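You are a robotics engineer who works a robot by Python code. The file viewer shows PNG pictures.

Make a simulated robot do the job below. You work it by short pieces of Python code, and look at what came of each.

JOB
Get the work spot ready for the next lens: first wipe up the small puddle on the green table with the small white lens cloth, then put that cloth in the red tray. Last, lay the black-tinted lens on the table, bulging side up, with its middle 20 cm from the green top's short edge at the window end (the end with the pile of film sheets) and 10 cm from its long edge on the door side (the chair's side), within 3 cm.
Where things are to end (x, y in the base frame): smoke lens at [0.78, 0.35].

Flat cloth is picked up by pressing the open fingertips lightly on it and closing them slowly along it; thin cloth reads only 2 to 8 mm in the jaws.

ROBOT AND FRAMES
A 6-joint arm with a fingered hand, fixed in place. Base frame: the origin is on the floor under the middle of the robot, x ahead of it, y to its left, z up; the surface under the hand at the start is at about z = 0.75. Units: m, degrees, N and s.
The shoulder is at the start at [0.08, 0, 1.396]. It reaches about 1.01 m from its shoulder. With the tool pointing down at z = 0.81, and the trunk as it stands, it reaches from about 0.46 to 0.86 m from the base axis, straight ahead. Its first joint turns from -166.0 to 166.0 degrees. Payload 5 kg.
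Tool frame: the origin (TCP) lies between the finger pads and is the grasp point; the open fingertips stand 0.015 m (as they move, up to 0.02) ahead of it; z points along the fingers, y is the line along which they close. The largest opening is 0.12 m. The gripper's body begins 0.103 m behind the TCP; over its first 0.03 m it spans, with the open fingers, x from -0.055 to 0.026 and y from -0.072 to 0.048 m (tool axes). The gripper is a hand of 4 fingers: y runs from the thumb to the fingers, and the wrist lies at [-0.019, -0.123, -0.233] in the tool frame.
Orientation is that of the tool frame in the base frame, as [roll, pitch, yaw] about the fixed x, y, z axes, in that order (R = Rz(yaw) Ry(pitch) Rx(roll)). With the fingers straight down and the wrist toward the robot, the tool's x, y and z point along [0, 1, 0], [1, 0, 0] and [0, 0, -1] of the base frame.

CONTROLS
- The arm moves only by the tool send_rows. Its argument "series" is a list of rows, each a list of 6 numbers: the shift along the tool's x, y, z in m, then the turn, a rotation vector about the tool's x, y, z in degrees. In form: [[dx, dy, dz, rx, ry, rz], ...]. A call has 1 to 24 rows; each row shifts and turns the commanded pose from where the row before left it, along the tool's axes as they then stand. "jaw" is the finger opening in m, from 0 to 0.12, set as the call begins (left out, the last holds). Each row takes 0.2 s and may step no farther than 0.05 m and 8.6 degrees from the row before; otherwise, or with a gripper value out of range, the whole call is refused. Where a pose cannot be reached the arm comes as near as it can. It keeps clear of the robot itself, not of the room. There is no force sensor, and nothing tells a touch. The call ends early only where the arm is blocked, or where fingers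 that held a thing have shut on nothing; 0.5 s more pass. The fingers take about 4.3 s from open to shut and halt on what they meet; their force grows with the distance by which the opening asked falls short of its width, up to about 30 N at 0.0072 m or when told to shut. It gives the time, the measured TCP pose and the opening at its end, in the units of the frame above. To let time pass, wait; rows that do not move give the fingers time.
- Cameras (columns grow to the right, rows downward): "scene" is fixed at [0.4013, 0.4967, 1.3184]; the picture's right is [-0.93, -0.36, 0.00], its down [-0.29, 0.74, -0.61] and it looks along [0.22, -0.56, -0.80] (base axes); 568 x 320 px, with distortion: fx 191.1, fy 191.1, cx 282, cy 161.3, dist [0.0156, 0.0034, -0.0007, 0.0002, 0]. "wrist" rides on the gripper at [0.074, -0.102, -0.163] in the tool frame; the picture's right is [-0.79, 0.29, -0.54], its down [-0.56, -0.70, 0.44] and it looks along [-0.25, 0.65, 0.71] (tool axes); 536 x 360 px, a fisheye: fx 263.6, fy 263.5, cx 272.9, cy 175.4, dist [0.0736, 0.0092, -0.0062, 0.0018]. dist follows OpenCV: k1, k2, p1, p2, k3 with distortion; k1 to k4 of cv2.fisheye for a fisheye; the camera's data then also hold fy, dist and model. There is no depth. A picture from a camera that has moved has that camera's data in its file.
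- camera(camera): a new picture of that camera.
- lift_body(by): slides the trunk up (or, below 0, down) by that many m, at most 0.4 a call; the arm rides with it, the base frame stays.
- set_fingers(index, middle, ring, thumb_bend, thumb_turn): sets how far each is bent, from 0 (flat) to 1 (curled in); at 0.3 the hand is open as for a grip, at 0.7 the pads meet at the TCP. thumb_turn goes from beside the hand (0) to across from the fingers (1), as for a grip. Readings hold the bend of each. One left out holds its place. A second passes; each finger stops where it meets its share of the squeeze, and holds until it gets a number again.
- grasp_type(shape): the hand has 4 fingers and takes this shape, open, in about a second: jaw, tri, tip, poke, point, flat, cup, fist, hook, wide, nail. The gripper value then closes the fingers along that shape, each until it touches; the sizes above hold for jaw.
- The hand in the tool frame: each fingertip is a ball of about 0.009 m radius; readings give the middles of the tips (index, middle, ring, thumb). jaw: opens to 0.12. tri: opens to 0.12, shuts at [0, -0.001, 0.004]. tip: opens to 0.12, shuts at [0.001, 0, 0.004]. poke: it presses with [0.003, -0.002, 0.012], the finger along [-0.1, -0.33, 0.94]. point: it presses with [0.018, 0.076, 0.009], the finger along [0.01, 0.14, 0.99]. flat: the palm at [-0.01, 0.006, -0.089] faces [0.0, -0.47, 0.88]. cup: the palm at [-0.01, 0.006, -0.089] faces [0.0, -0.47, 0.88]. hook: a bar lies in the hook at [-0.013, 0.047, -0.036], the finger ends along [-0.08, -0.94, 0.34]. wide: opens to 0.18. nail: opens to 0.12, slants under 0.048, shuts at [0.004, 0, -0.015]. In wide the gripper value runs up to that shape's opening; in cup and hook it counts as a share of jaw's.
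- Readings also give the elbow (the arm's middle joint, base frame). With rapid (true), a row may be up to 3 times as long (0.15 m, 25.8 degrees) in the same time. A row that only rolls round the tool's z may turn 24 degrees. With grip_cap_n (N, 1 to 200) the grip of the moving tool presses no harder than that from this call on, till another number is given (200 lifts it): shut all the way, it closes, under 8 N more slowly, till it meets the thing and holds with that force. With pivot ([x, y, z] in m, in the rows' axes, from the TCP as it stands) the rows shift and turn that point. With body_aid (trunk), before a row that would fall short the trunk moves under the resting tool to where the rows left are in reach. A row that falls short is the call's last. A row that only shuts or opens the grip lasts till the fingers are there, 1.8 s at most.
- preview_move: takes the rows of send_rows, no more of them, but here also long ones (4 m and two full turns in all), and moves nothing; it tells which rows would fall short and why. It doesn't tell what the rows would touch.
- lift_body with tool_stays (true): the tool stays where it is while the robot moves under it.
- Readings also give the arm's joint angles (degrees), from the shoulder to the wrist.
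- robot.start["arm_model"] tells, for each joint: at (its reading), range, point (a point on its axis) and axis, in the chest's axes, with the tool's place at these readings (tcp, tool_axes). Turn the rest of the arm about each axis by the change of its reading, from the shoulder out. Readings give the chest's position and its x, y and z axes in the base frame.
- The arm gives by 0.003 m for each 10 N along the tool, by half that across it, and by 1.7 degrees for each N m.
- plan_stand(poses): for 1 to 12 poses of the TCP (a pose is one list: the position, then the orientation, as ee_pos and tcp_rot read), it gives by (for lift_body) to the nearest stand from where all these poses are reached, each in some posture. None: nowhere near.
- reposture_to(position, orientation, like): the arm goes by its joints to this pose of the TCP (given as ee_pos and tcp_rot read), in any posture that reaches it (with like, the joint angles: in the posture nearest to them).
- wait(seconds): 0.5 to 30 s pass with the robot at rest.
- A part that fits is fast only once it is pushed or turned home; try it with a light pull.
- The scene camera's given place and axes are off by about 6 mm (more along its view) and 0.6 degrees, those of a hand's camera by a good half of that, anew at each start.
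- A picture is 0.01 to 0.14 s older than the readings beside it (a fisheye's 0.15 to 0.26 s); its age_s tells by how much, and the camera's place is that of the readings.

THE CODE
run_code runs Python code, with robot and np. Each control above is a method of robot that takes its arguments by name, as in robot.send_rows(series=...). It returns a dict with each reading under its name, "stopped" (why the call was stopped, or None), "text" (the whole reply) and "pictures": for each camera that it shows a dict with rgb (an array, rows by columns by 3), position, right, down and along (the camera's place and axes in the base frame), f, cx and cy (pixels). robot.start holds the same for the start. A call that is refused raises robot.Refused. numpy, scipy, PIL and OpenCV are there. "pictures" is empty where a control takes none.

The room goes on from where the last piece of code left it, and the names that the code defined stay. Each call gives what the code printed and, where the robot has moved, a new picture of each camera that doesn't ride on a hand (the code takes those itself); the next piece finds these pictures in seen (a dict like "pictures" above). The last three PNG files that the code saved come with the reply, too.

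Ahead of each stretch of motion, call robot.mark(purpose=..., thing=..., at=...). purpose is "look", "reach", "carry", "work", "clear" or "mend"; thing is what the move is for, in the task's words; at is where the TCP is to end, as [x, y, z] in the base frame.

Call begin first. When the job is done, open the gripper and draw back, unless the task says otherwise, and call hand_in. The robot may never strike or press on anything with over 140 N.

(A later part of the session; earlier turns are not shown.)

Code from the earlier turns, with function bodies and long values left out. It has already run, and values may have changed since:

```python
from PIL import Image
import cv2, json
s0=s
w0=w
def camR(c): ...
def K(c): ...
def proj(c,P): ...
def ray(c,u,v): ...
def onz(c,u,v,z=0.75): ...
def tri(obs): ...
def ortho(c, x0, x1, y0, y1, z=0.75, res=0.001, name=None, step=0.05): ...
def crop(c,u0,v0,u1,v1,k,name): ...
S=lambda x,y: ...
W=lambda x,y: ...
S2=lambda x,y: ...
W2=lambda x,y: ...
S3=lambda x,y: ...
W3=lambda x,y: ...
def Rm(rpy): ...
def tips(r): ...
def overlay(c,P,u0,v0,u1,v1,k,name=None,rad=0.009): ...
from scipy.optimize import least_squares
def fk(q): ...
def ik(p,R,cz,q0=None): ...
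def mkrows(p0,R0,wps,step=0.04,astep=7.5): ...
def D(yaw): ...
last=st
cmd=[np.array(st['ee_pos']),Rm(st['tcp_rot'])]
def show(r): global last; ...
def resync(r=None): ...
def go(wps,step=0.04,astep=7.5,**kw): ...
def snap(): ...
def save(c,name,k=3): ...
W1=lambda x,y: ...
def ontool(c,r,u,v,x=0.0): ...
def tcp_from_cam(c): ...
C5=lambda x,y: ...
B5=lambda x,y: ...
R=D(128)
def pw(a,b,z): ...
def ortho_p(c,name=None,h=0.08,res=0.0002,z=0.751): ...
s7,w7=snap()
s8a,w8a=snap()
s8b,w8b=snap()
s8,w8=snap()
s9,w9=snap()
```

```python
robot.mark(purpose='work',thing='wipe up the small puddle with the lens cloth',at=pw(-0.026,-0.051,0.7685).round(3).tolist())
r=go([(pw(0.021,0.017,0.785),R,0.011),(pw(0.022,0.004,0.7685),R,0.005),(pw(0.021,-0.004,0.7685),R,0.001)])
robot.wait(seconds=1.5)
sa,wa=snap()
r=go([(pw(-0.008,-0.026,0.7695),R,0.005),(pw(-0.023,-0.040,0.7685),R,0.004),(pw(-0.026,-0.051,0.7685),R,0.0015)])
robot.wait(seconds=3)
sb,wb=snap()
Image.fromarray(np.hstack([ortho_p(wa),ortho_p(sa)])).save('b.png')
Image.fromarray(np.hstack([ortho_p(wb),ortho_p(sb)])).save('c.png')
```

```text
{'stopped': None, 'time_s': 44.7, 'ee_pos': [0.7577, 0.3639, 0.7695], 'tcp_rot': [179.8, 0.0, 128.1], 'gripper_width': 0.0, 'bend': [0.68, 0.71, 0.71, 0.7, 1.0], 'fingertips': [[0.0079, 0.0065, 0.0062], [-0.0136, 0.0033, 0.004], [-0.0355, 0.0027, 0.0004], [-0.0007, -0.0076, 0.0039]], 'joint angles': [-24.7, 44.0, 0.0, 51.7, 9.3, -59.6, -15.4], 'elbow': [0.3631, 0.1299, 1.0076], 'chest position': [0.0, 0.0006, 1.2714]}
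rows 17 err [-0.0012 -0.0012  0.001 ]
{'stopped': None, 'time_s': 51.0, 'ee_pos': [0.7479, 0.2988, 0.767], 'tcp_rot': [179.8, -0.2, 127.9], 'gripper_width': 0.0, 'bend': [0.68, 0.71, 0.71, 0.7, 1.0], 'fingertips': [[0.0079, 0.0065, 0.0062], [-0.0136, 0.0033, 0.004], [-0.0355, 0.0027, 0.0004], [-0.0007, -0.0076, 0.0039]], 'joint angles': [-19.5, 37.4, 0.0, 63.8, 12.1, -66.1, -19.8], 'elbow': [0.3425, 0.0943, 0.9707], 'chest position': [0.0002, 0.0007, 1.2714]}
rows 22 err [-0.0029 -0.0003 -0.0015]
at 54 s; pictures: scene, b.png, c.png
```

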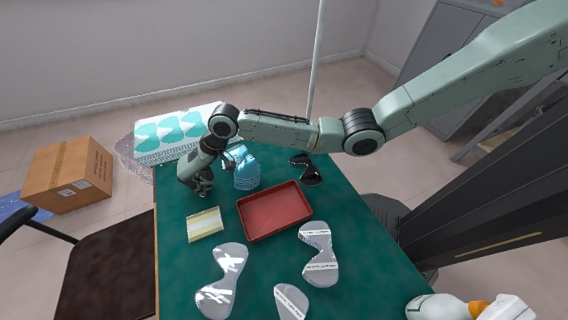

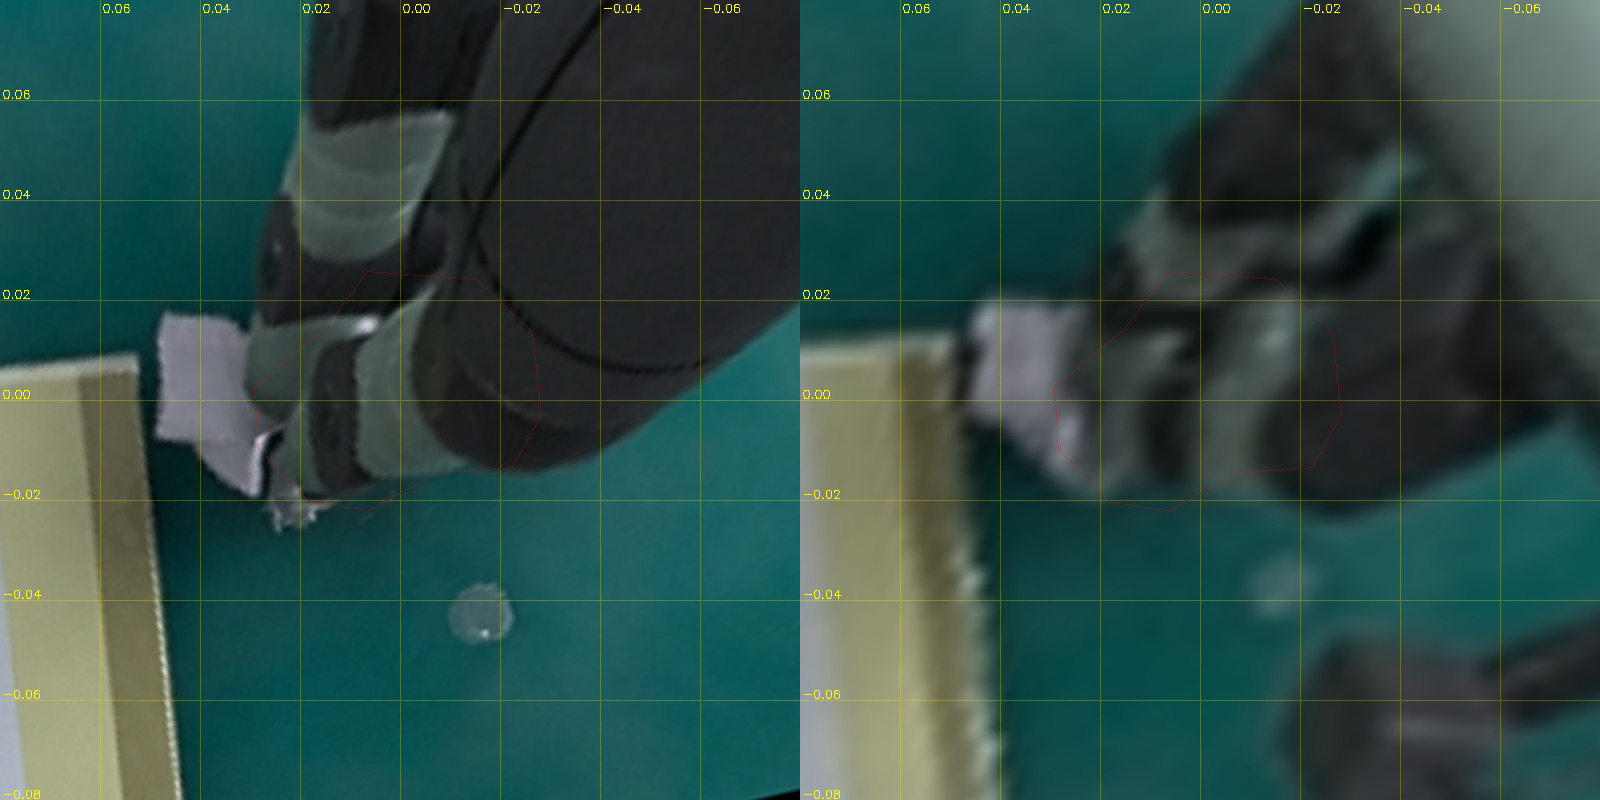

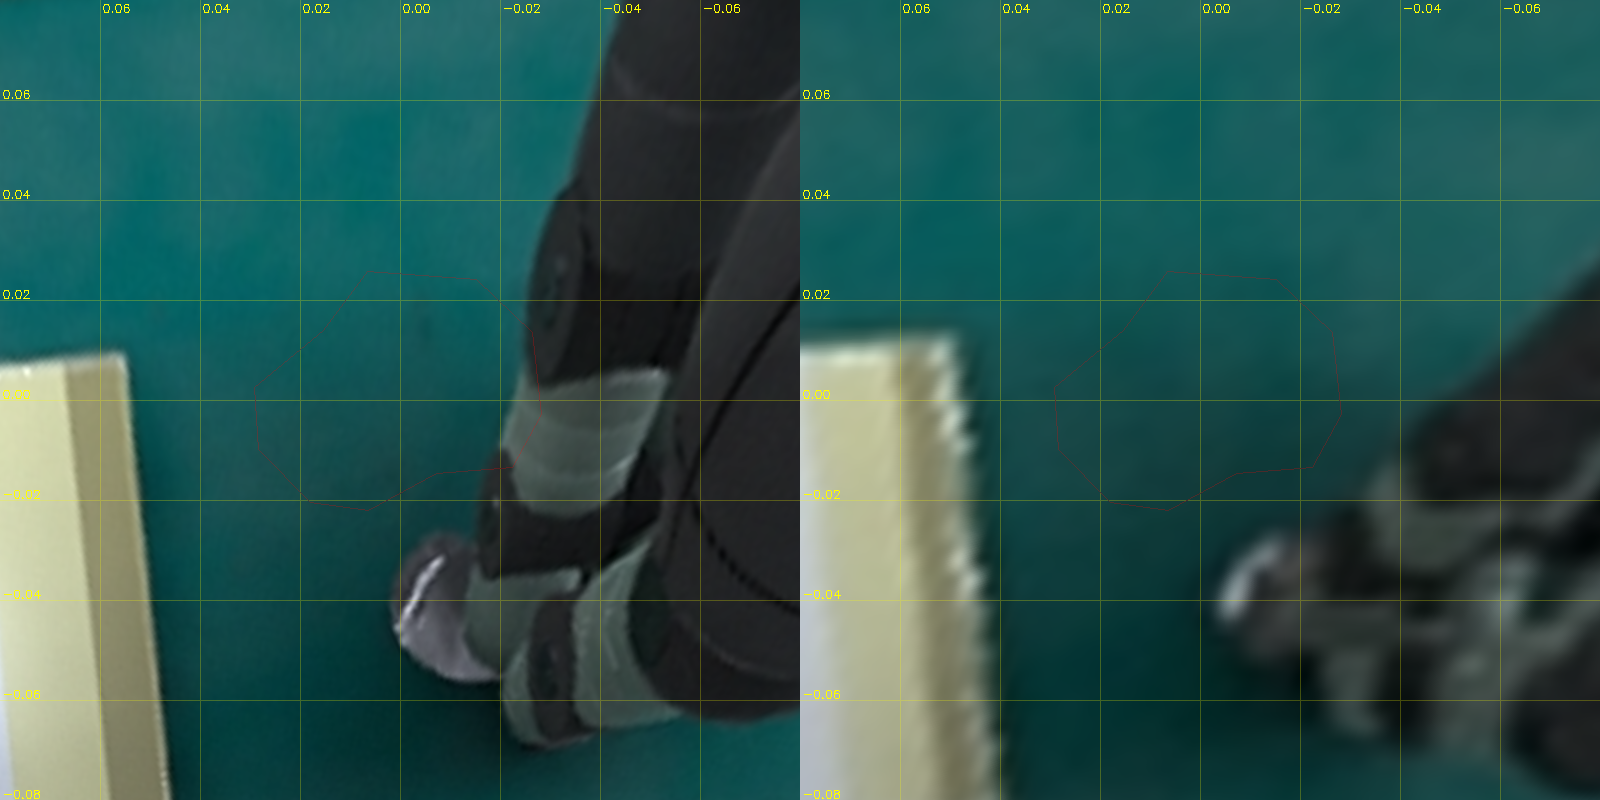

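```python
robot.mark(purpose='carry',thing='small white lens cloth',at=pw(-0.02,-0.012,0.82).round(3).tolist())
r=go([(pw(-0.026,-0.047,0.785),R,0.006),(pw(-0.02,-0.012,0.82),R,0.013)])
sc,wc=snap();crop(wc,130,150,400,360,5,'a.png');crop(sc,130,130,270,250,8,'b.png')
Image.fromarray(np.hstack([ortho_p(wc),ortho_p(sc)])).save('c.png')
```

```text
{'stopped': None, 'time_s': 55.8, 'ee_pos': [0.7756, 0.3251, 0.8176], 'tcp_rot': [-179.8, -0.1, 127.9], 'gripper_width': 0.0, 'bend': [0.68, 0.71, 0.71, 0.7, 1.0], 'fingertips': [[0.0079, 0.0065, 0.0062], [-0.0136, 0.0033, 0.004], [-0.0355, 0.0027, 0.0004], [-0.0007, -0.0076, 0.0039]], 'joint angles': [-21.1, 44.9, 0.0, 58.3, 10.9, -67.9, -17.7], 'elbow': [0.3712, 0.1125, 1.0093], 'chest position': [-0.0007, 0.0012, 1.2709]}
rows 7 err [-0.0023 -0.0028 -0.0024]
at 56 s; pictures: scene, a.png, b.png, c.png
```

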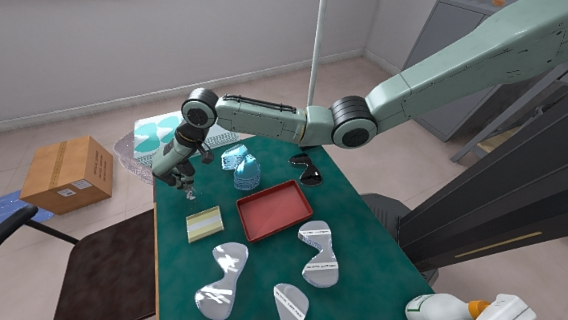

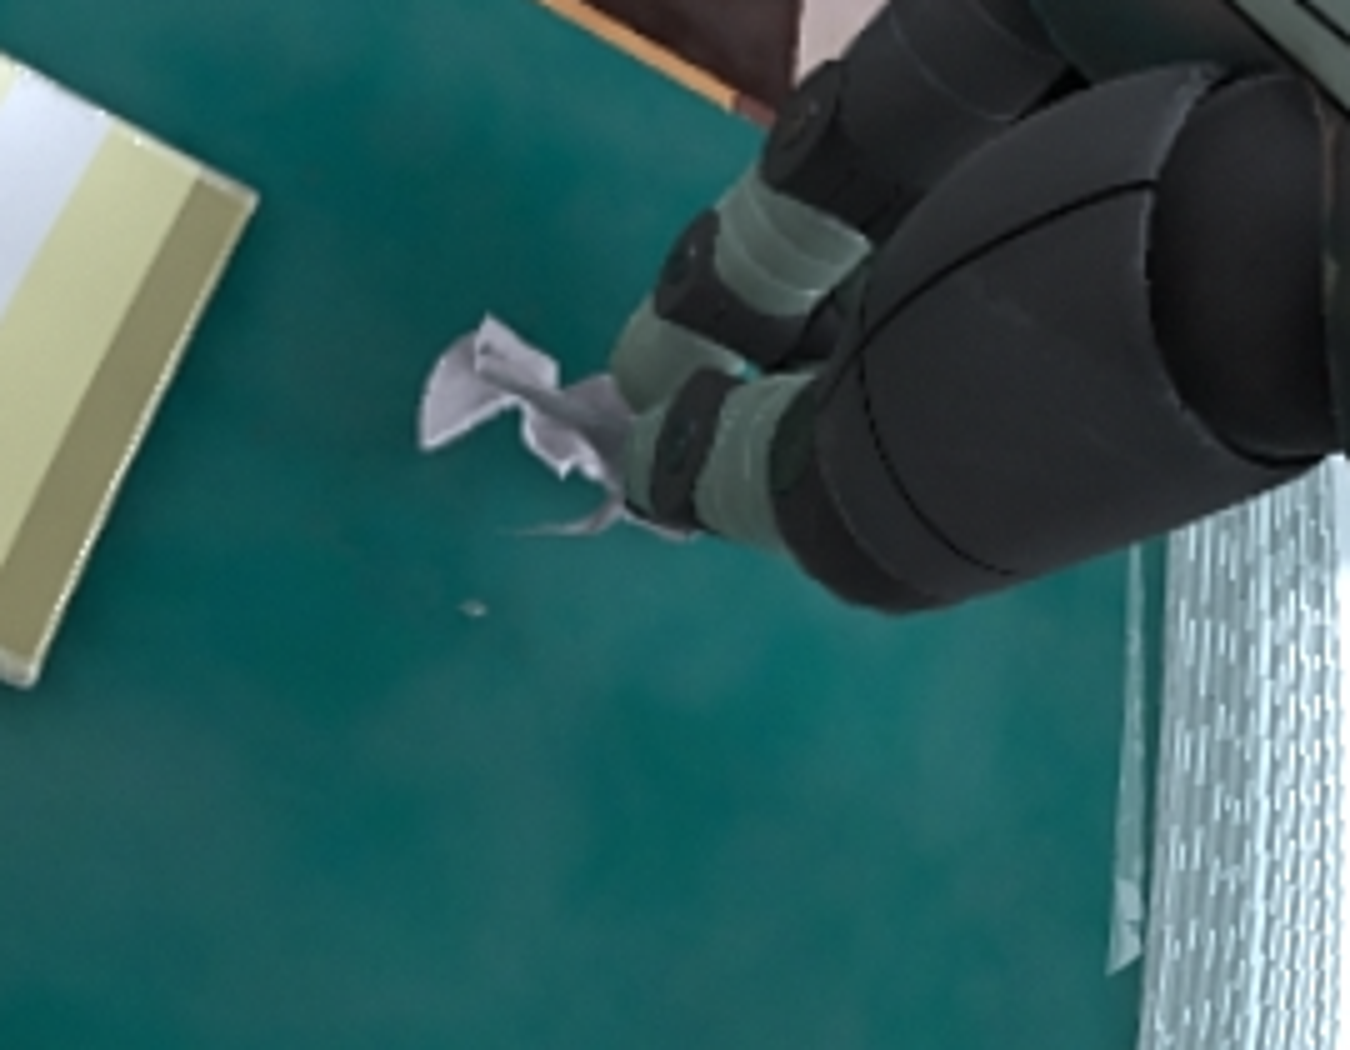

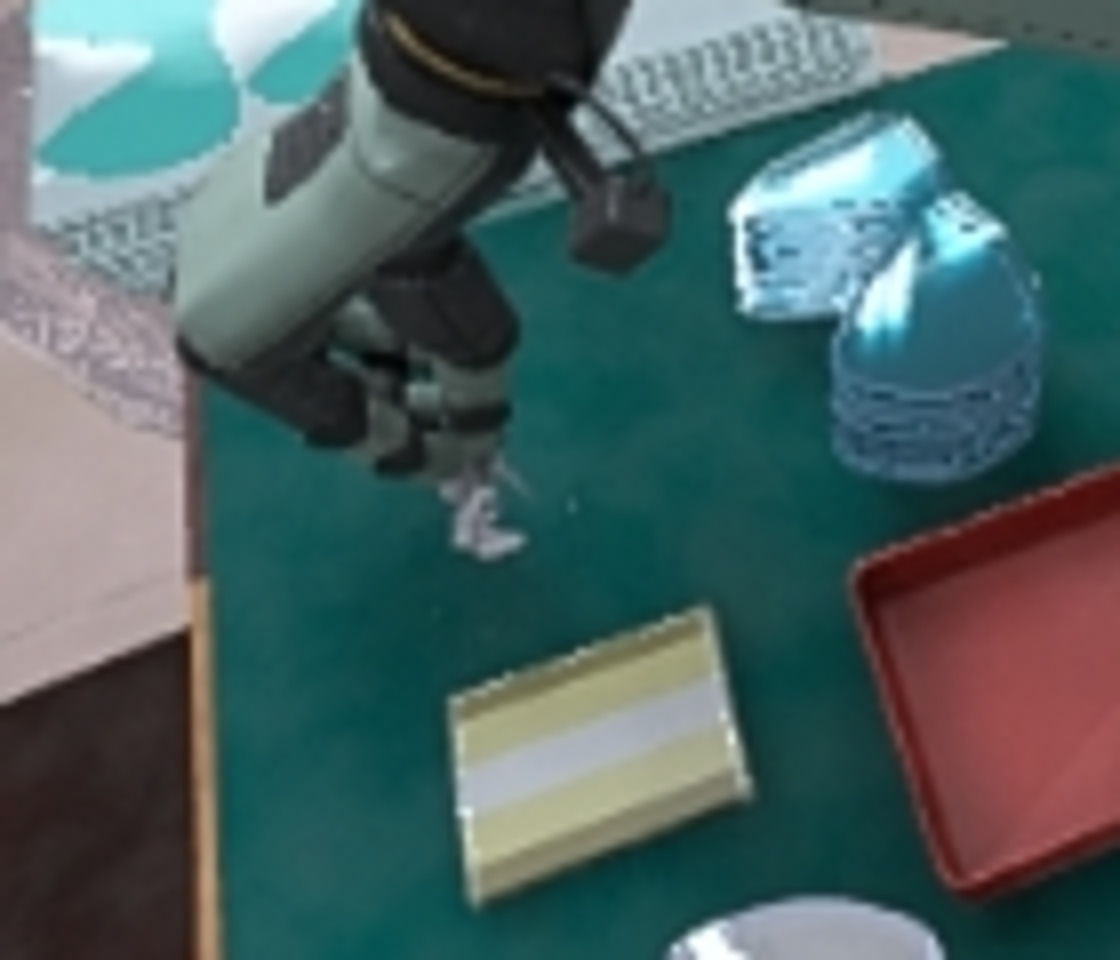

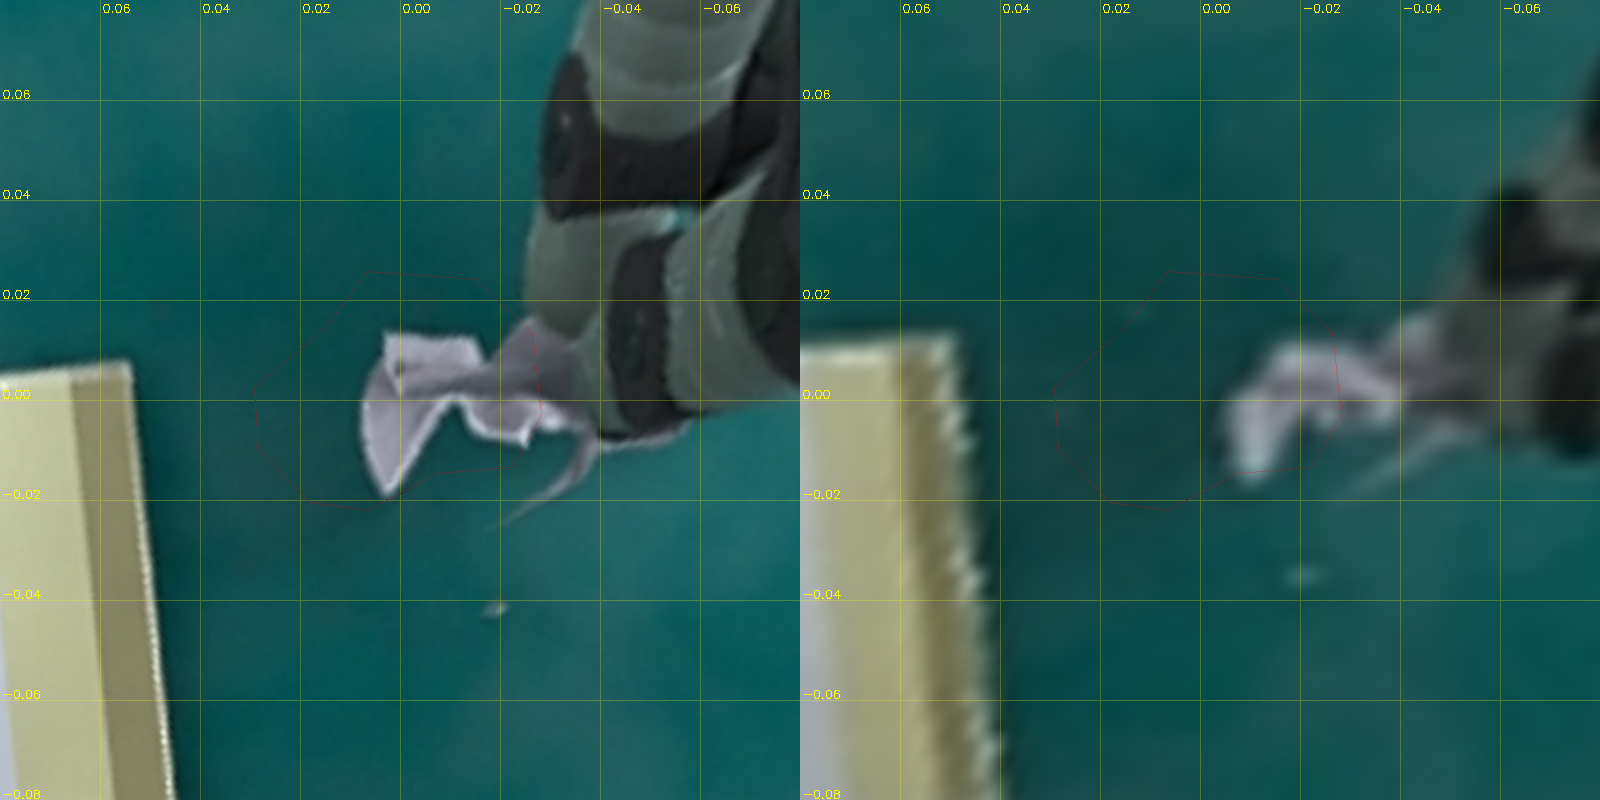

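```python
robot.mark(purpose='carry',thing='small white lens cloth to the red tray',at=[0.512,0.284,0.779])
r=go([([0.69,0.345,0.845],R,0.03),([0.59,0.33,0.84],R,0.035),([0.525,0.293,0.812],R,0.027),([0.512,0.284,0.779],R,0.012)])
sd,wd=snap();save(wd,'a.png');save(sd,'b.png')
Image.fromarray(np.hstack([ortho_p(wd),ortho_p(sd)])).save('c.png')
```

```text
{'stopped': None, 'time_s': 59.2, 'ee_pos': [0.5105, 0.2828, 0.7765], 'tcp_rot': [-180.0, -0.1, 127.9], 'gripper_width': 0.0, 'bend': [0.68, 0.71, 0.71, 0.7, 1.0], 'fingertips': [[0.0079, 0.0065, 0.0062], [-0.0136, 0.0033, 0.004], [-0.0355, 0.0027, 0.0004], [-0.0007, -0.0076, 0.0039]], 'joint angles': [-28.9, 6.2, 0.0, 114.2, 5.5, -83.8, -7.8], 'elbow': [0.1502, 0.0389, 0.8728], 'chest position': [-0.0011, 0.0008, 1.2709]}
rows 14 err [-0.0015 -0.0012 -0.0025]
at 59 s; pictures: scene, a.png, b.png, c.png
```

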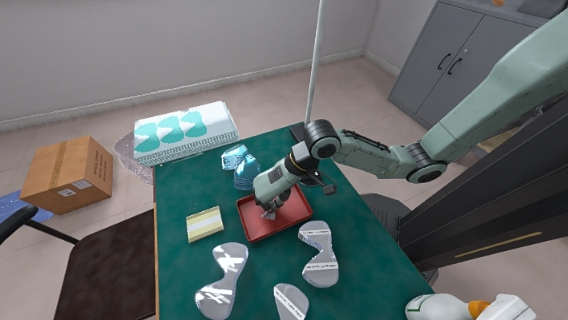

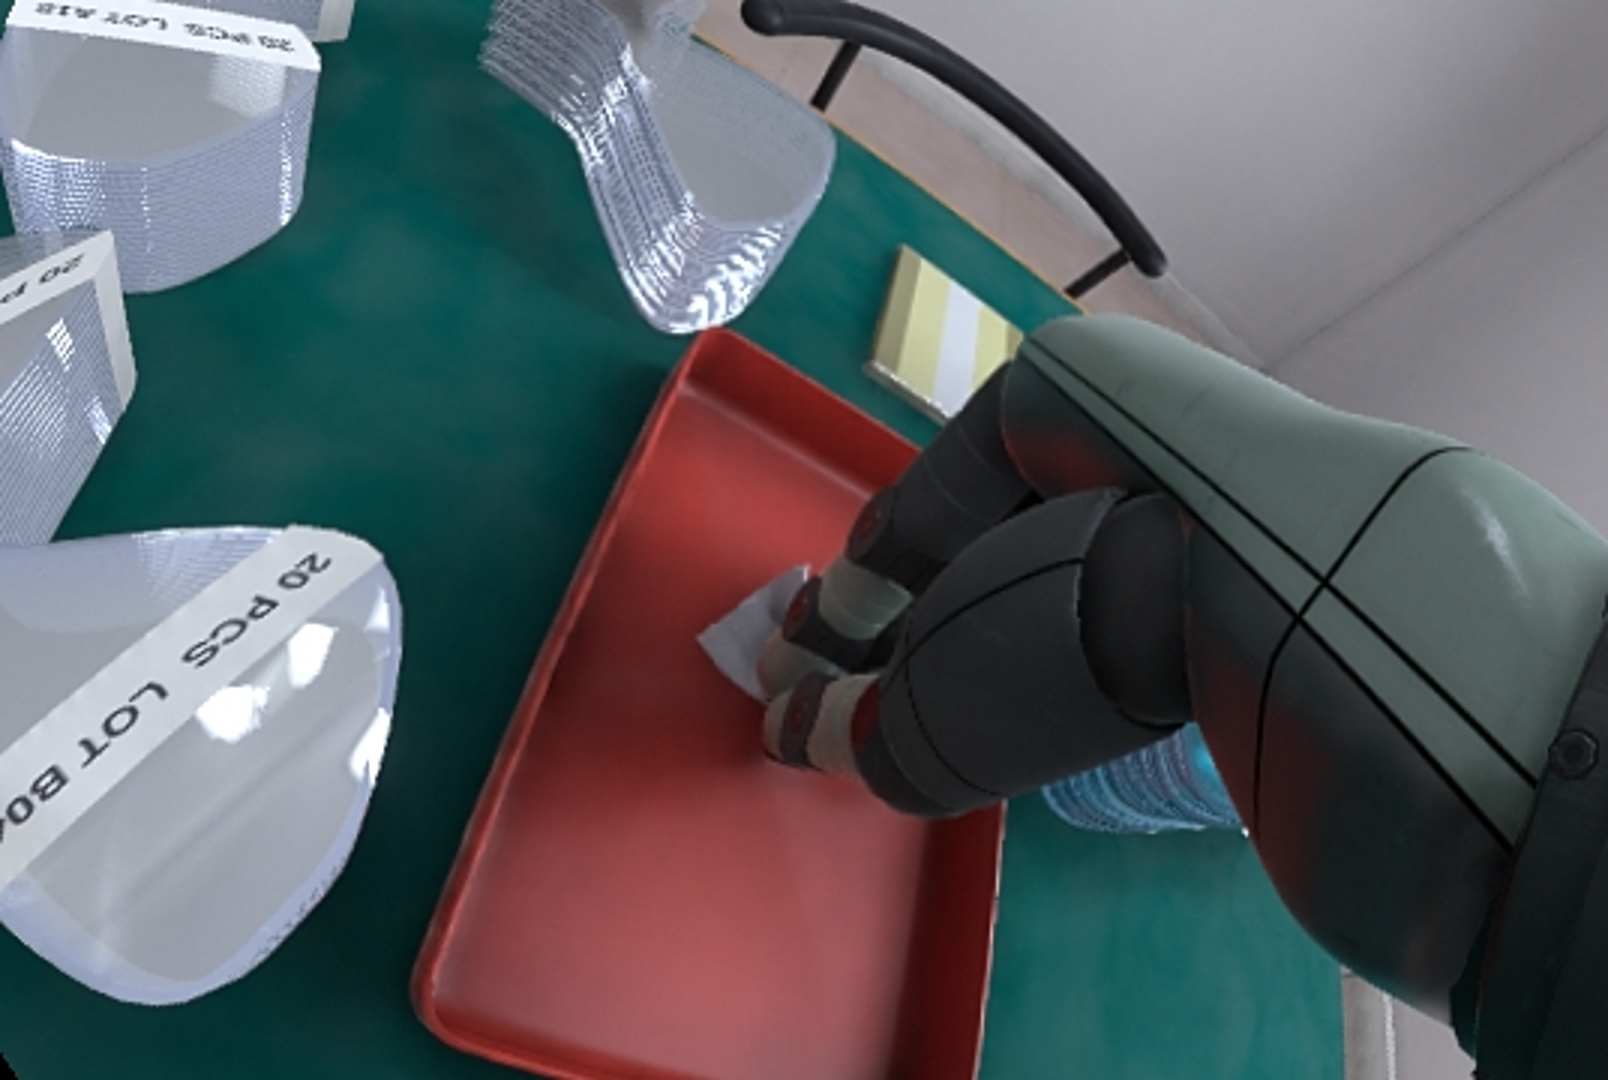

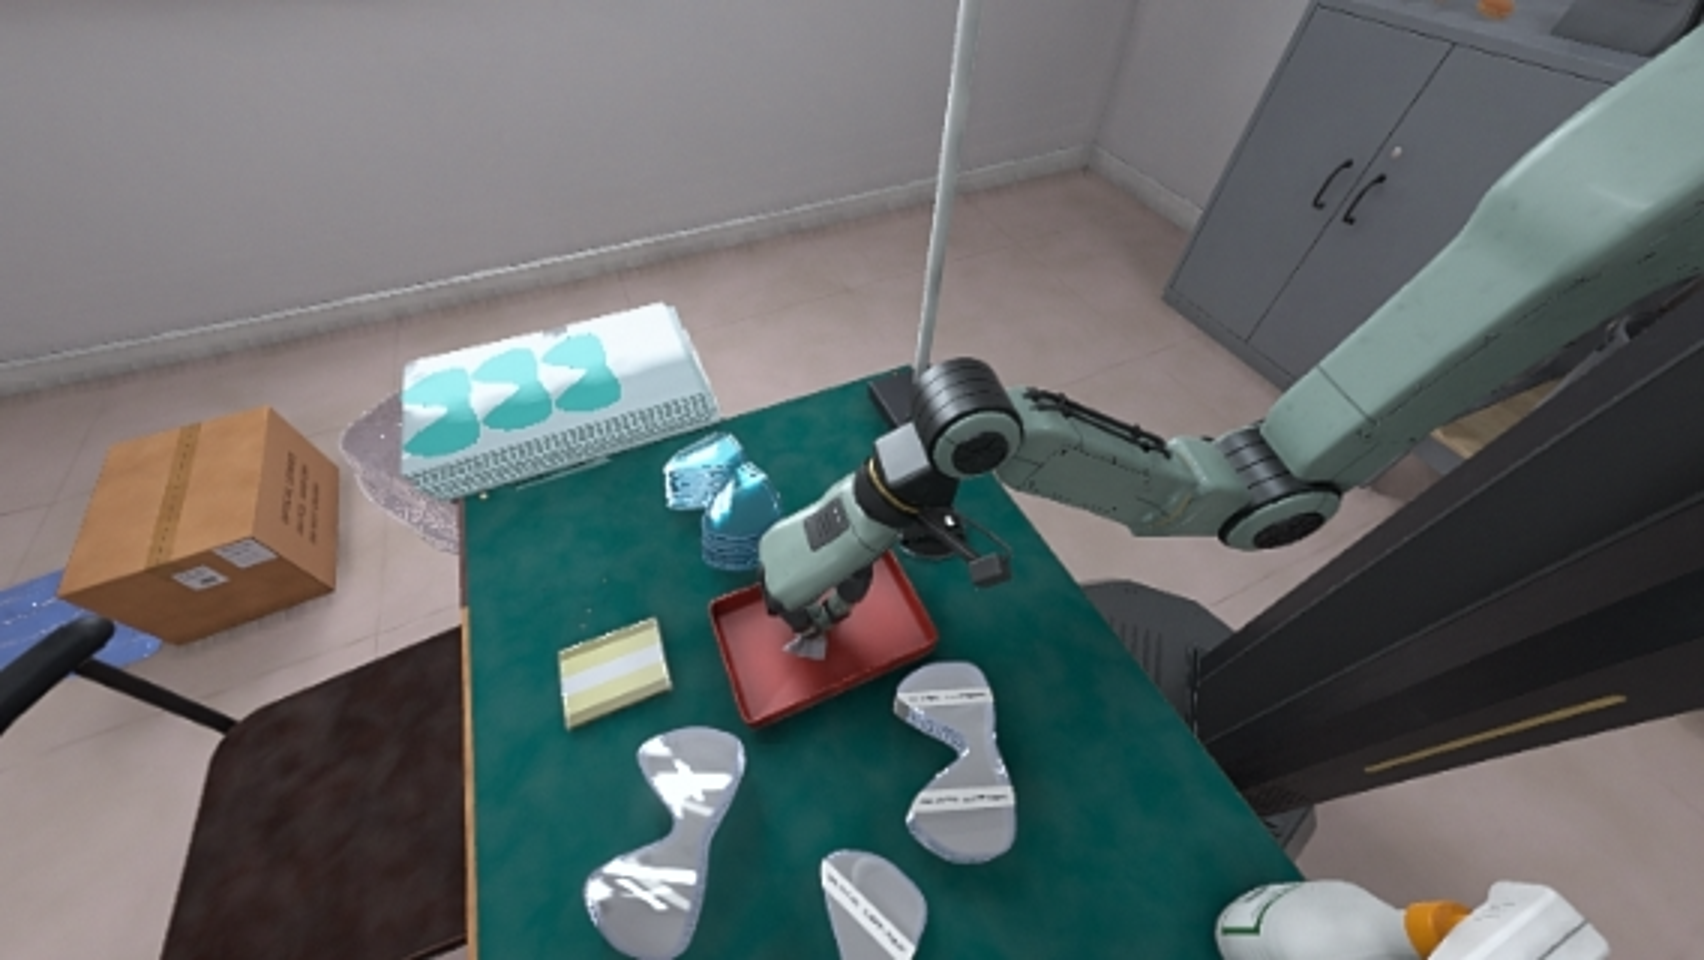

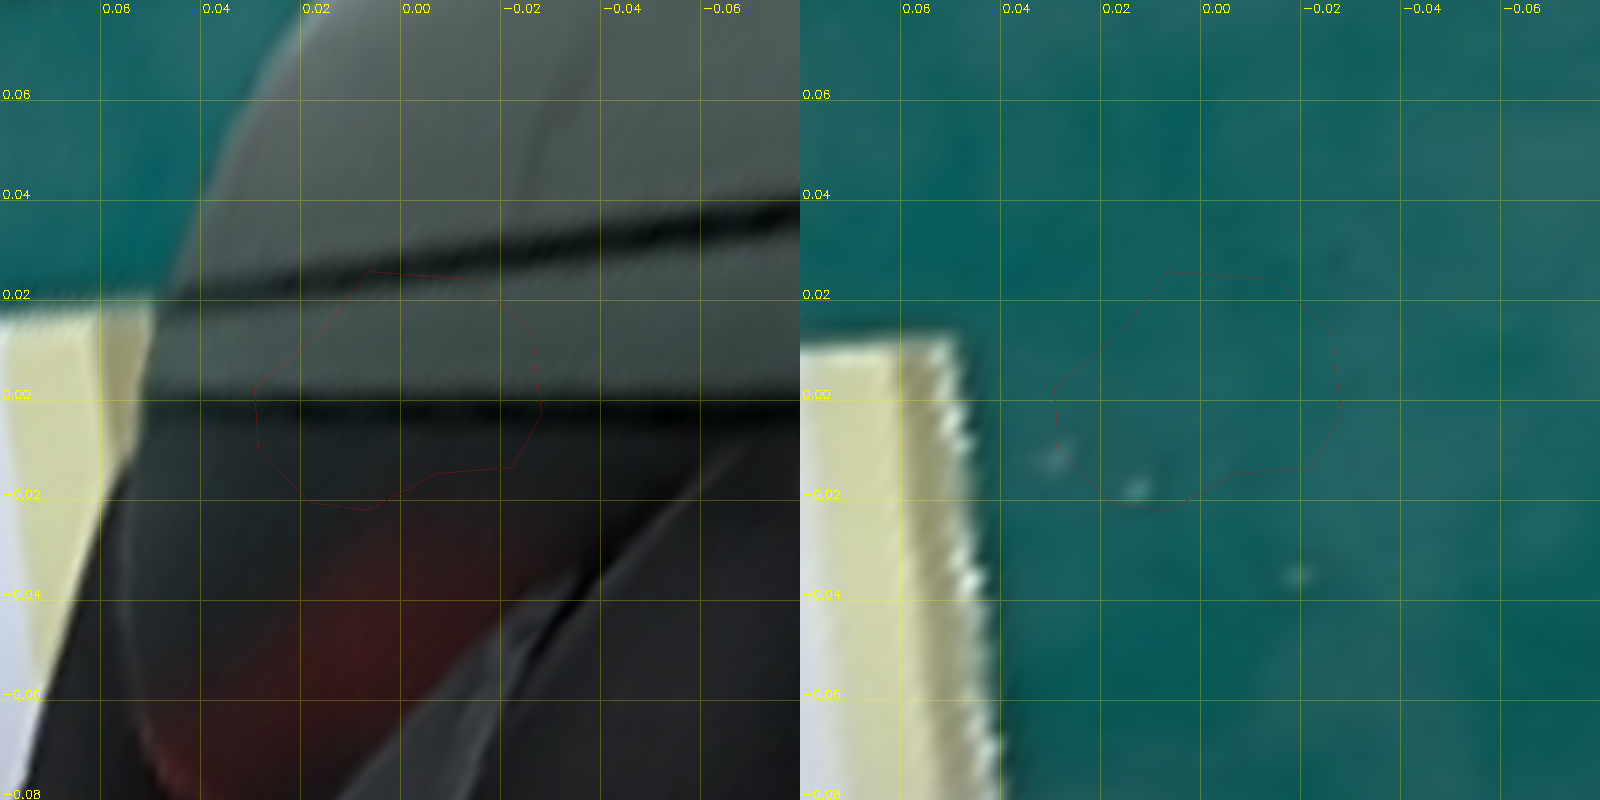

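```python
a=onz(wd,1003/3,830/3,0.776);b=onz(wd,978/3,1060/3,0.776);print(a,b)
d=(a-b)[:2];d/=np.linalg.norm(d);n=np.array([-d[1],d[0]])
ring=np.array(last['ee_pos'])+R@[-0.036,0.07,0];print(np.degrees(np.arctan2(d[1],d[0])),(ring-a)[:2]@n)
def lensmask(c,u0,v0,u1,v1,seed,k=6):
    im=np.array(Image.fromarray(c['rgb'][v0:v1,u0:u1]).resize(((u1-u0)*k,(v1-v0)*k),Image.BICUBIC)).astype(float)
    g=(im[...,1]-im[...,0])/(im[...,1]+im[...,0]+10)
    m=(g<0.27).astype(np.uint8);m=cv2.morphologyEx(m,cv2.MORPH_OPEN,np.ones((5,5),np.uint8))
    n_,lab=cv2.connectedComponents(m);l=lab[int((seed[1]-v0)*k),int((seed[0]-u0)*k)]
    cs,_=cv2.findContours((lab==l).astype(np.uint8),cv2.RETR_EXTERNAL,cv2.CHAIN_APPROX_NONE)
    cs=max(cs,key=len)[:,0,:]
    vis=im.astype(np.uint8).copy();cv2.polylines(vis,[cs],True,(255,0,0),1)
    return (cs+.5)/k-.5+[u0,v0],vis
cw,v1=lensmask(w0,115,250,226,350,(145,310))
cs,v2=lensmask(s0,280,148,330,198,(310,175),12)
Image.fromarray(np.hstack([v1,v2])).save('a.png')
```

```text
[0.5482 0.2206 0.776 ] [0.5028 0.1754 0.776 ]
44.86336227902861 0.026567867902156966
at 59 s; pictures: a.png
```

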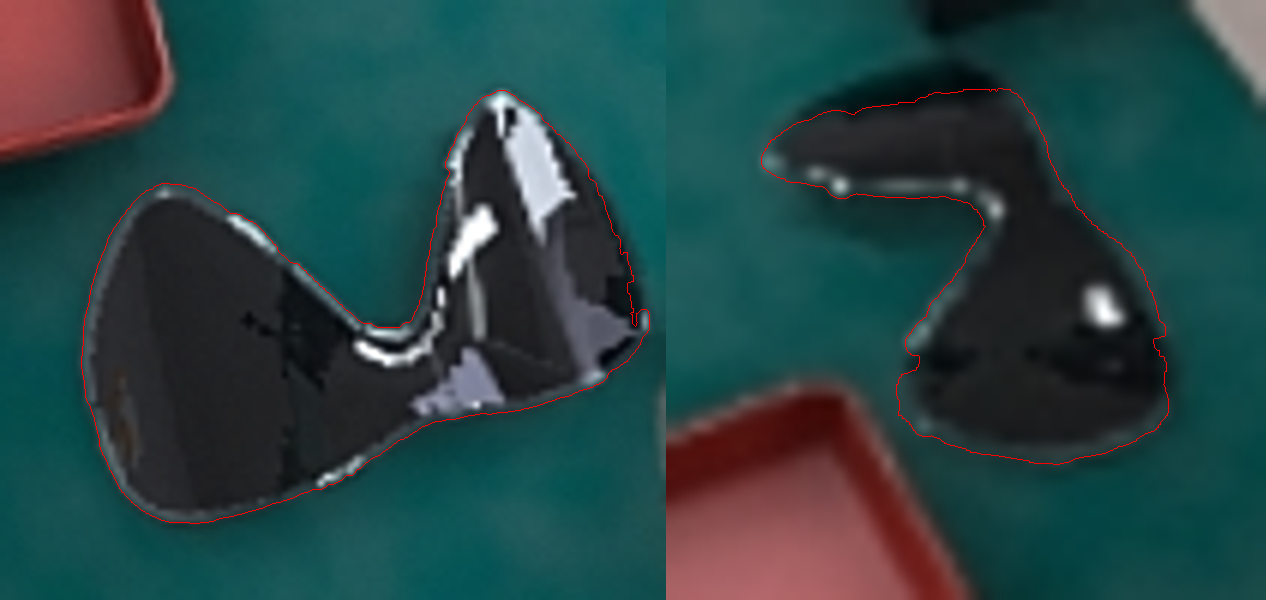

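```python
from scipy.spatial import cKDTree
def rays(c,uv):
    p=np.array(uv,float).reshape(-1,1,2)
    n=(cv2.fisheye.undistortPoints if c['model']=='fisheye' else cv2.undistortPoints)(p,K(c),np.array(c['dist'])).reshape(-1,2)
    return np.c_[n,np.ones(len(n))]@camR(c).T
O=np.array([0.46,0.085])
def st_(P,x):
    Rr=D(x[0])[:2,:2];q=(P[:,:2]-O)@Rr;return q[:,0]-x[1],q[:,1]
def surf(s,t,x): return x[2]+x[3]*t-x[4]*s**2/2-x[5]*t**2/2-x[6]*1e3*s**4
def back(c,dd,x):
    z=np.full(len(dd),0.765)
    for i in range(25):
        P=c['position']+dd*((z-c['position'][2])/dd[:,2])[:,None]
        z=0.5*z+0.5*np.clip(surf(*st_(P,x),x),0.7,0.85)
    return P
dw=rays(w0,cw[::2])
keep=~((cs[:,1]<159.5)&(cs[:,0]<307.5))
csk=cs[keep][::4]+[1.1,0]
def res(x):
    P=back(w0,dw,x);s,t=st_(P,x)
    e1=cKDTree(np.c_[s,t]).query(np.c_[-s,t][::3])[0]*1000
    e2=cKDTree(proj(s0,P)).query(csk+x[7:9])[0]*2
    return np.r_[e1,e2,(P[:,2].min()-0.751)*1e4,x[7:9]*5]
for x0 in ([130,0,0.78,0,12,0,0,0,0],[130,0,0.752,0,-12,0,0,0,0]):
    f=least_squares(res,x0,x_scale=[1,.001,.001,.02,1,1,.2,.3,.3],loss='soft_l1');print(f.cost,f.x)
    if x0[4]>0: fx=f.x
LP=back(w0,dw,fx);s,t=st_(LP,fx)
im=np.full((900,1000,3),255,np.uint8)
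for v in np.arange(-0.08,0.081,0.01):
    cv2.line(im,(int(500-v*6000),0),(int(500-v*6000),900),(220,220,220));cv2.putText(im,f'{v:.2f}',(int(500-v*6000),12),0,.4,(0,0,0))
for v in np.arange(-0.03,0.061,0.01):
    cv2.line(im,(0,int(400-v*6000)),(1000,int(400-v*6000)),(220,220,220));cv2.putText(im,f'{v:.2f}',(0,int(400-v*6000)),0,.4,(0,0,0))
for v in np.arange(0.75,0.791,0.01):
    cv2.line(im,(0,int(880-(v-.75)*6000)),(1000,int(880-(v-.75)*6000)),(220,220,220));cv2.putText(im,f'{v:.2f}',(0,int(880-(v-.75)*6000)),0,.4,(0,0,0))
for a,b,z in zip(s,t,LP[:,2]):
    cv2.circle(im,(int(500-a*6000),int(400-b*6000)),1,(0,0,0),-1);cv2.circle(im,(int(500+a*6000),int(400-b*6000)),1,(255,0,0),-1);cv2.circle(im,(int(500-a*6000),int(880-(z-.75)*6000)),1,(0,0,255),-1)
Image.fromarray(im).save('a.png')
overlay(s0,LP[::12],280,148,330,198,16,'b.png',rad=0.0001);
```

```text
166.01712437731666 [134.9765   0.0046   0.7749  -0.0248   9.2467  -3.9804  -0.081    1.1987
  -0.7012]
2221.9283178894766 [ 132.8042   -0.0059    0.7489   -3.0479  220.5558 -309.8262  -14.2469
    1.7491    0.8679]
at 59 s; pictures: a.png, b.png
```

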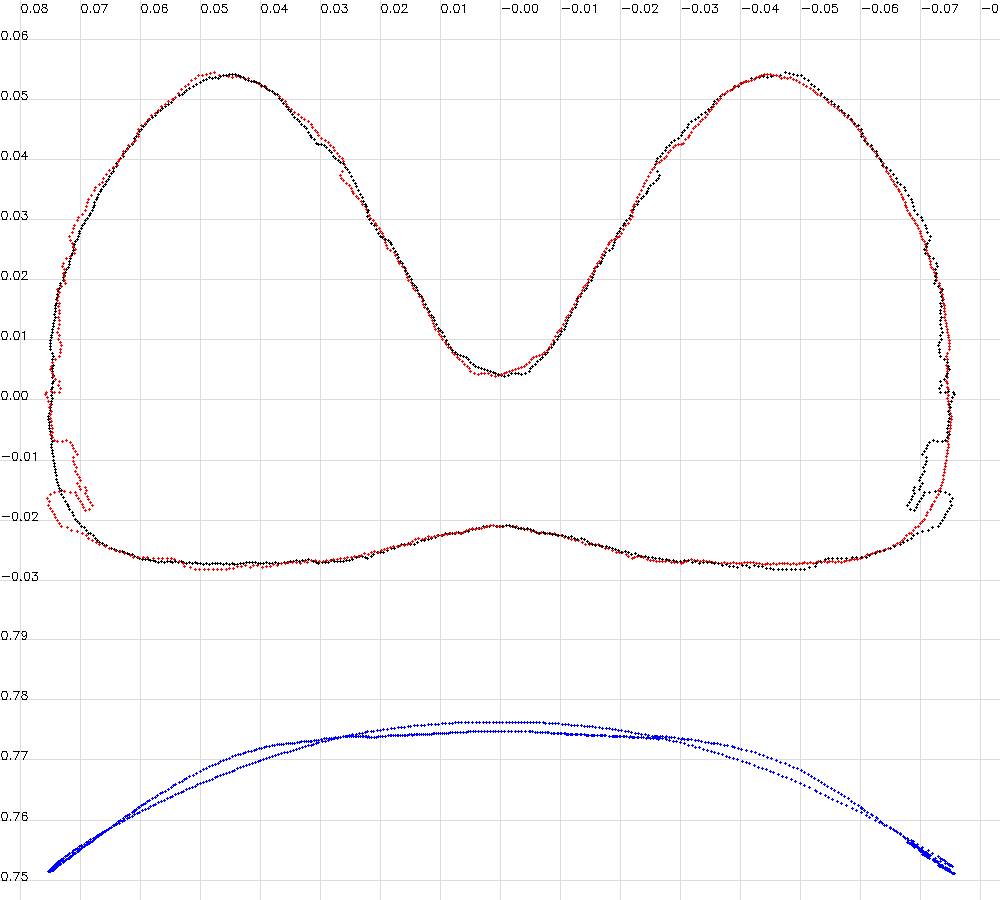

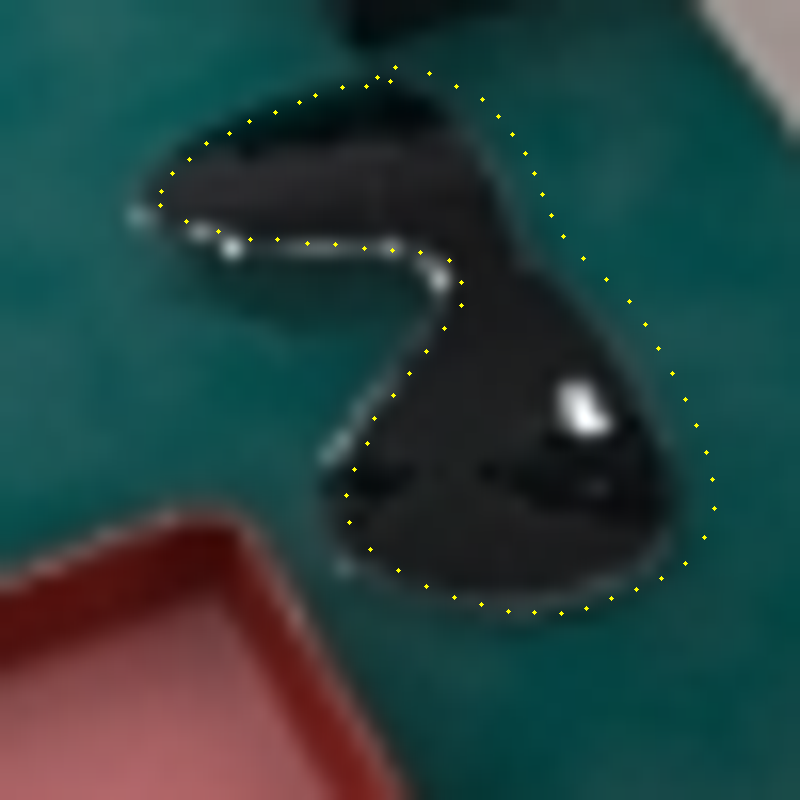

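```python
RL=D(135)
G=np.r_[O,0]+RL[:,0]*(fx[1]+0.003)
print(G)
for p,yaw in ((G+[0,0,0.775],135),(G+[0,0,0.83],135),([0.5,0.26,0.84],129),([0.776,0.351,0.775],70),([0.776,0.351,0.775],75)):
    q,e,el=ik(np.array(p),D(yaw),1.271,last['joint angles']);print(q.round(0),round(e,4),el)
robot.mark(purpose='clear',thing='small white lens cloth',at=[0.508,0.275,0.825])
r=robot.grasp_type(shape='tri');show(r)
r=go([([0.508,0.275,0.825],D(129),0.018)])
se,we=snap();save(we,'a.png',2);crop(se,220,150,340,260,8,'b.png')
```

```text
[0.4546 0.0904 0.    ]
[  2.  -7.   0. 128.  26. -94. -39.] 0.0 [0.0721 0.0002 0.8622]
[   2.   -2.    0.  134.   27. -104.  -34.] 0.0 [ 0.1042 -0.0009  0.8629]
[-26.   8.   0. 124.   8. -96.  -9.] 0.0 [0.1676 0.0435 0.874 ]
[-33.  52.   0.  36. -31. -68.  60.] 0.0 [0.37   0.1893 1.0538]
[-32.  50.   0.  41. -29. -67.  53.] 0.0 [0.3649 0.1812 1.0405]
{'stopped': None, 'time_s': 60.1, 'ee_pos': [0.5106, 0.2829, 0.7762], 'tcp_rot': [-180.0, 0.0, 127.9], 'gripper_width': 0.1127, 'bend': [0.31, 0.33, 0.93, 0.34, 0.98], 'fingertips': [[0.0108, 0.0678, 0.0041], [-0.0118, 0.064, 0.0062], [-0.0321, -0.0114, -0.062], [0.0002, -0.066, 0.0037]], 'joint angles': [-28.9, 6.2, 0.0, 114.2, 5.5, -83.8, -7.8], 'elbow': [0.1502, 0.0389, 0.8728], 'chest position': [-0.001, 0.0009, 1.2709]}
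{'stopped': None, 'time_s': 61.1, 'ee_pos': [0.5057, 0.2724, 0.8222], 'tcp_rot': [179.7, 0.0, 128.8], 'gripper_width': 0.1142, 'bend': [0.3, 0.3, 0.95, 0.34, 0.98], 'fingertips': [[0.0103, 0.0683, 0.0041], [-0.0107, 0.0692, 0.004], [-0.0338, -0.0083, -0.0649], [0.0001, -0.0696, 0.0015]], 'joint angles': [-27.8, 8.1, 0.0, 120.3, 6.8, -91.7, -8.7], 'elbow': [0.1644, 0.0464, 0.8728], 'chest position': [-0.001, 0.0009, 1.2709]}
rows 3 err [-0.0023 -0.0026 -0.0028]
at 61 s; pictures: scene, a.png, b.png
```

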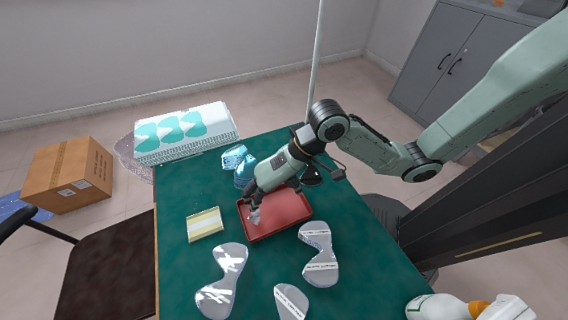

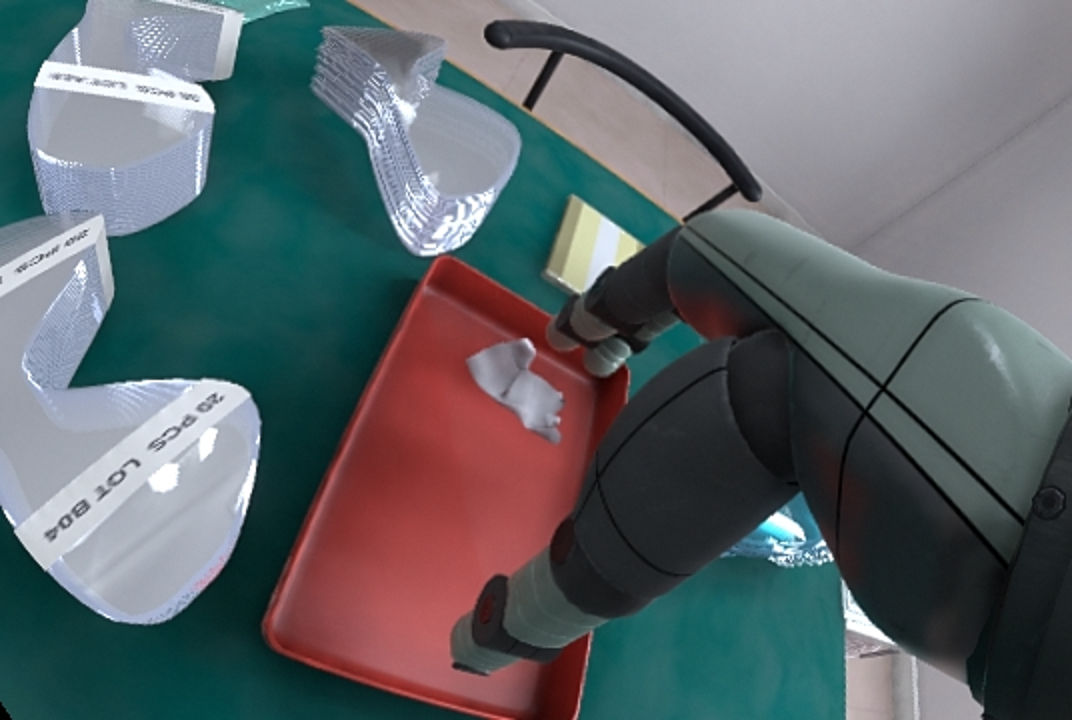

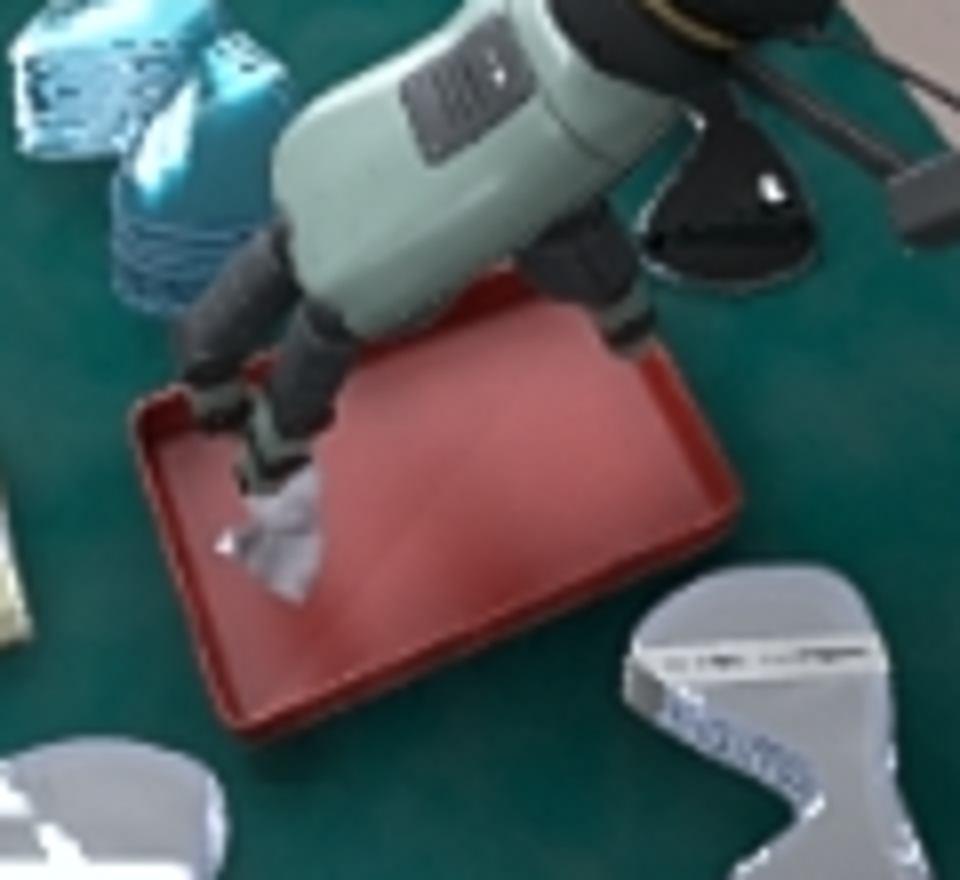

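```python
cmd[0]=cmd[0]+np.array([-0.002,-0.002,-0.0025])
G=np.r_[O,0]+RL[:,0]*fx[1]
robot.mark(purpose='reach',thing='black-tinted lens',at=(G+[0,0,0.775]).round(3).tolist())
r=go([([0.468,0.13,0.828],D(134),0.038),(G+[0,0,0.812],RL,0.025)],jaw=0.066)
sf,wf=snap();save(wf,'a.png');
overlay(wf,np.vstack([LP[::12]]),130,130,400,360,5,'b.png',rad=0.0001);crop(sf,260,110,360,210,9,'c.png');print(tcp_from_cam(wf))
```

```text
{'stopped': None, 'time_s': 62.8, 'ee_pos': [0.4571, 0.0894, 0.8119], 'tcp_rot': [179.8, 0.0, 135.0], 'gripper_width': 0.0638, 'bend': [0.49, 0.48, 0.96, 0.49, 1.0], 'fingertips': [[0.0111, 0.0394, 0.0052], [-0.0104, 0.0413, 0.0052], [-0.0334, -0.0079, -0.0654], [-0.0006, -0.0414, 0.0027]], 'joint angles': [2.3, -3.5, 0.0, 132.1, 26.8, -100.1, -35.6], 'elbow': [0.0925, -0.0024, 0.8658], 'chest position': [-0.0009, 0.0008, 1.2709]}
rows 6 err [ 0.0003  0.0012 -0.0001]
[0.4572 0.0871 0.8128]
at 63 s; pictures: scene, a.png, b.png, c.png
```

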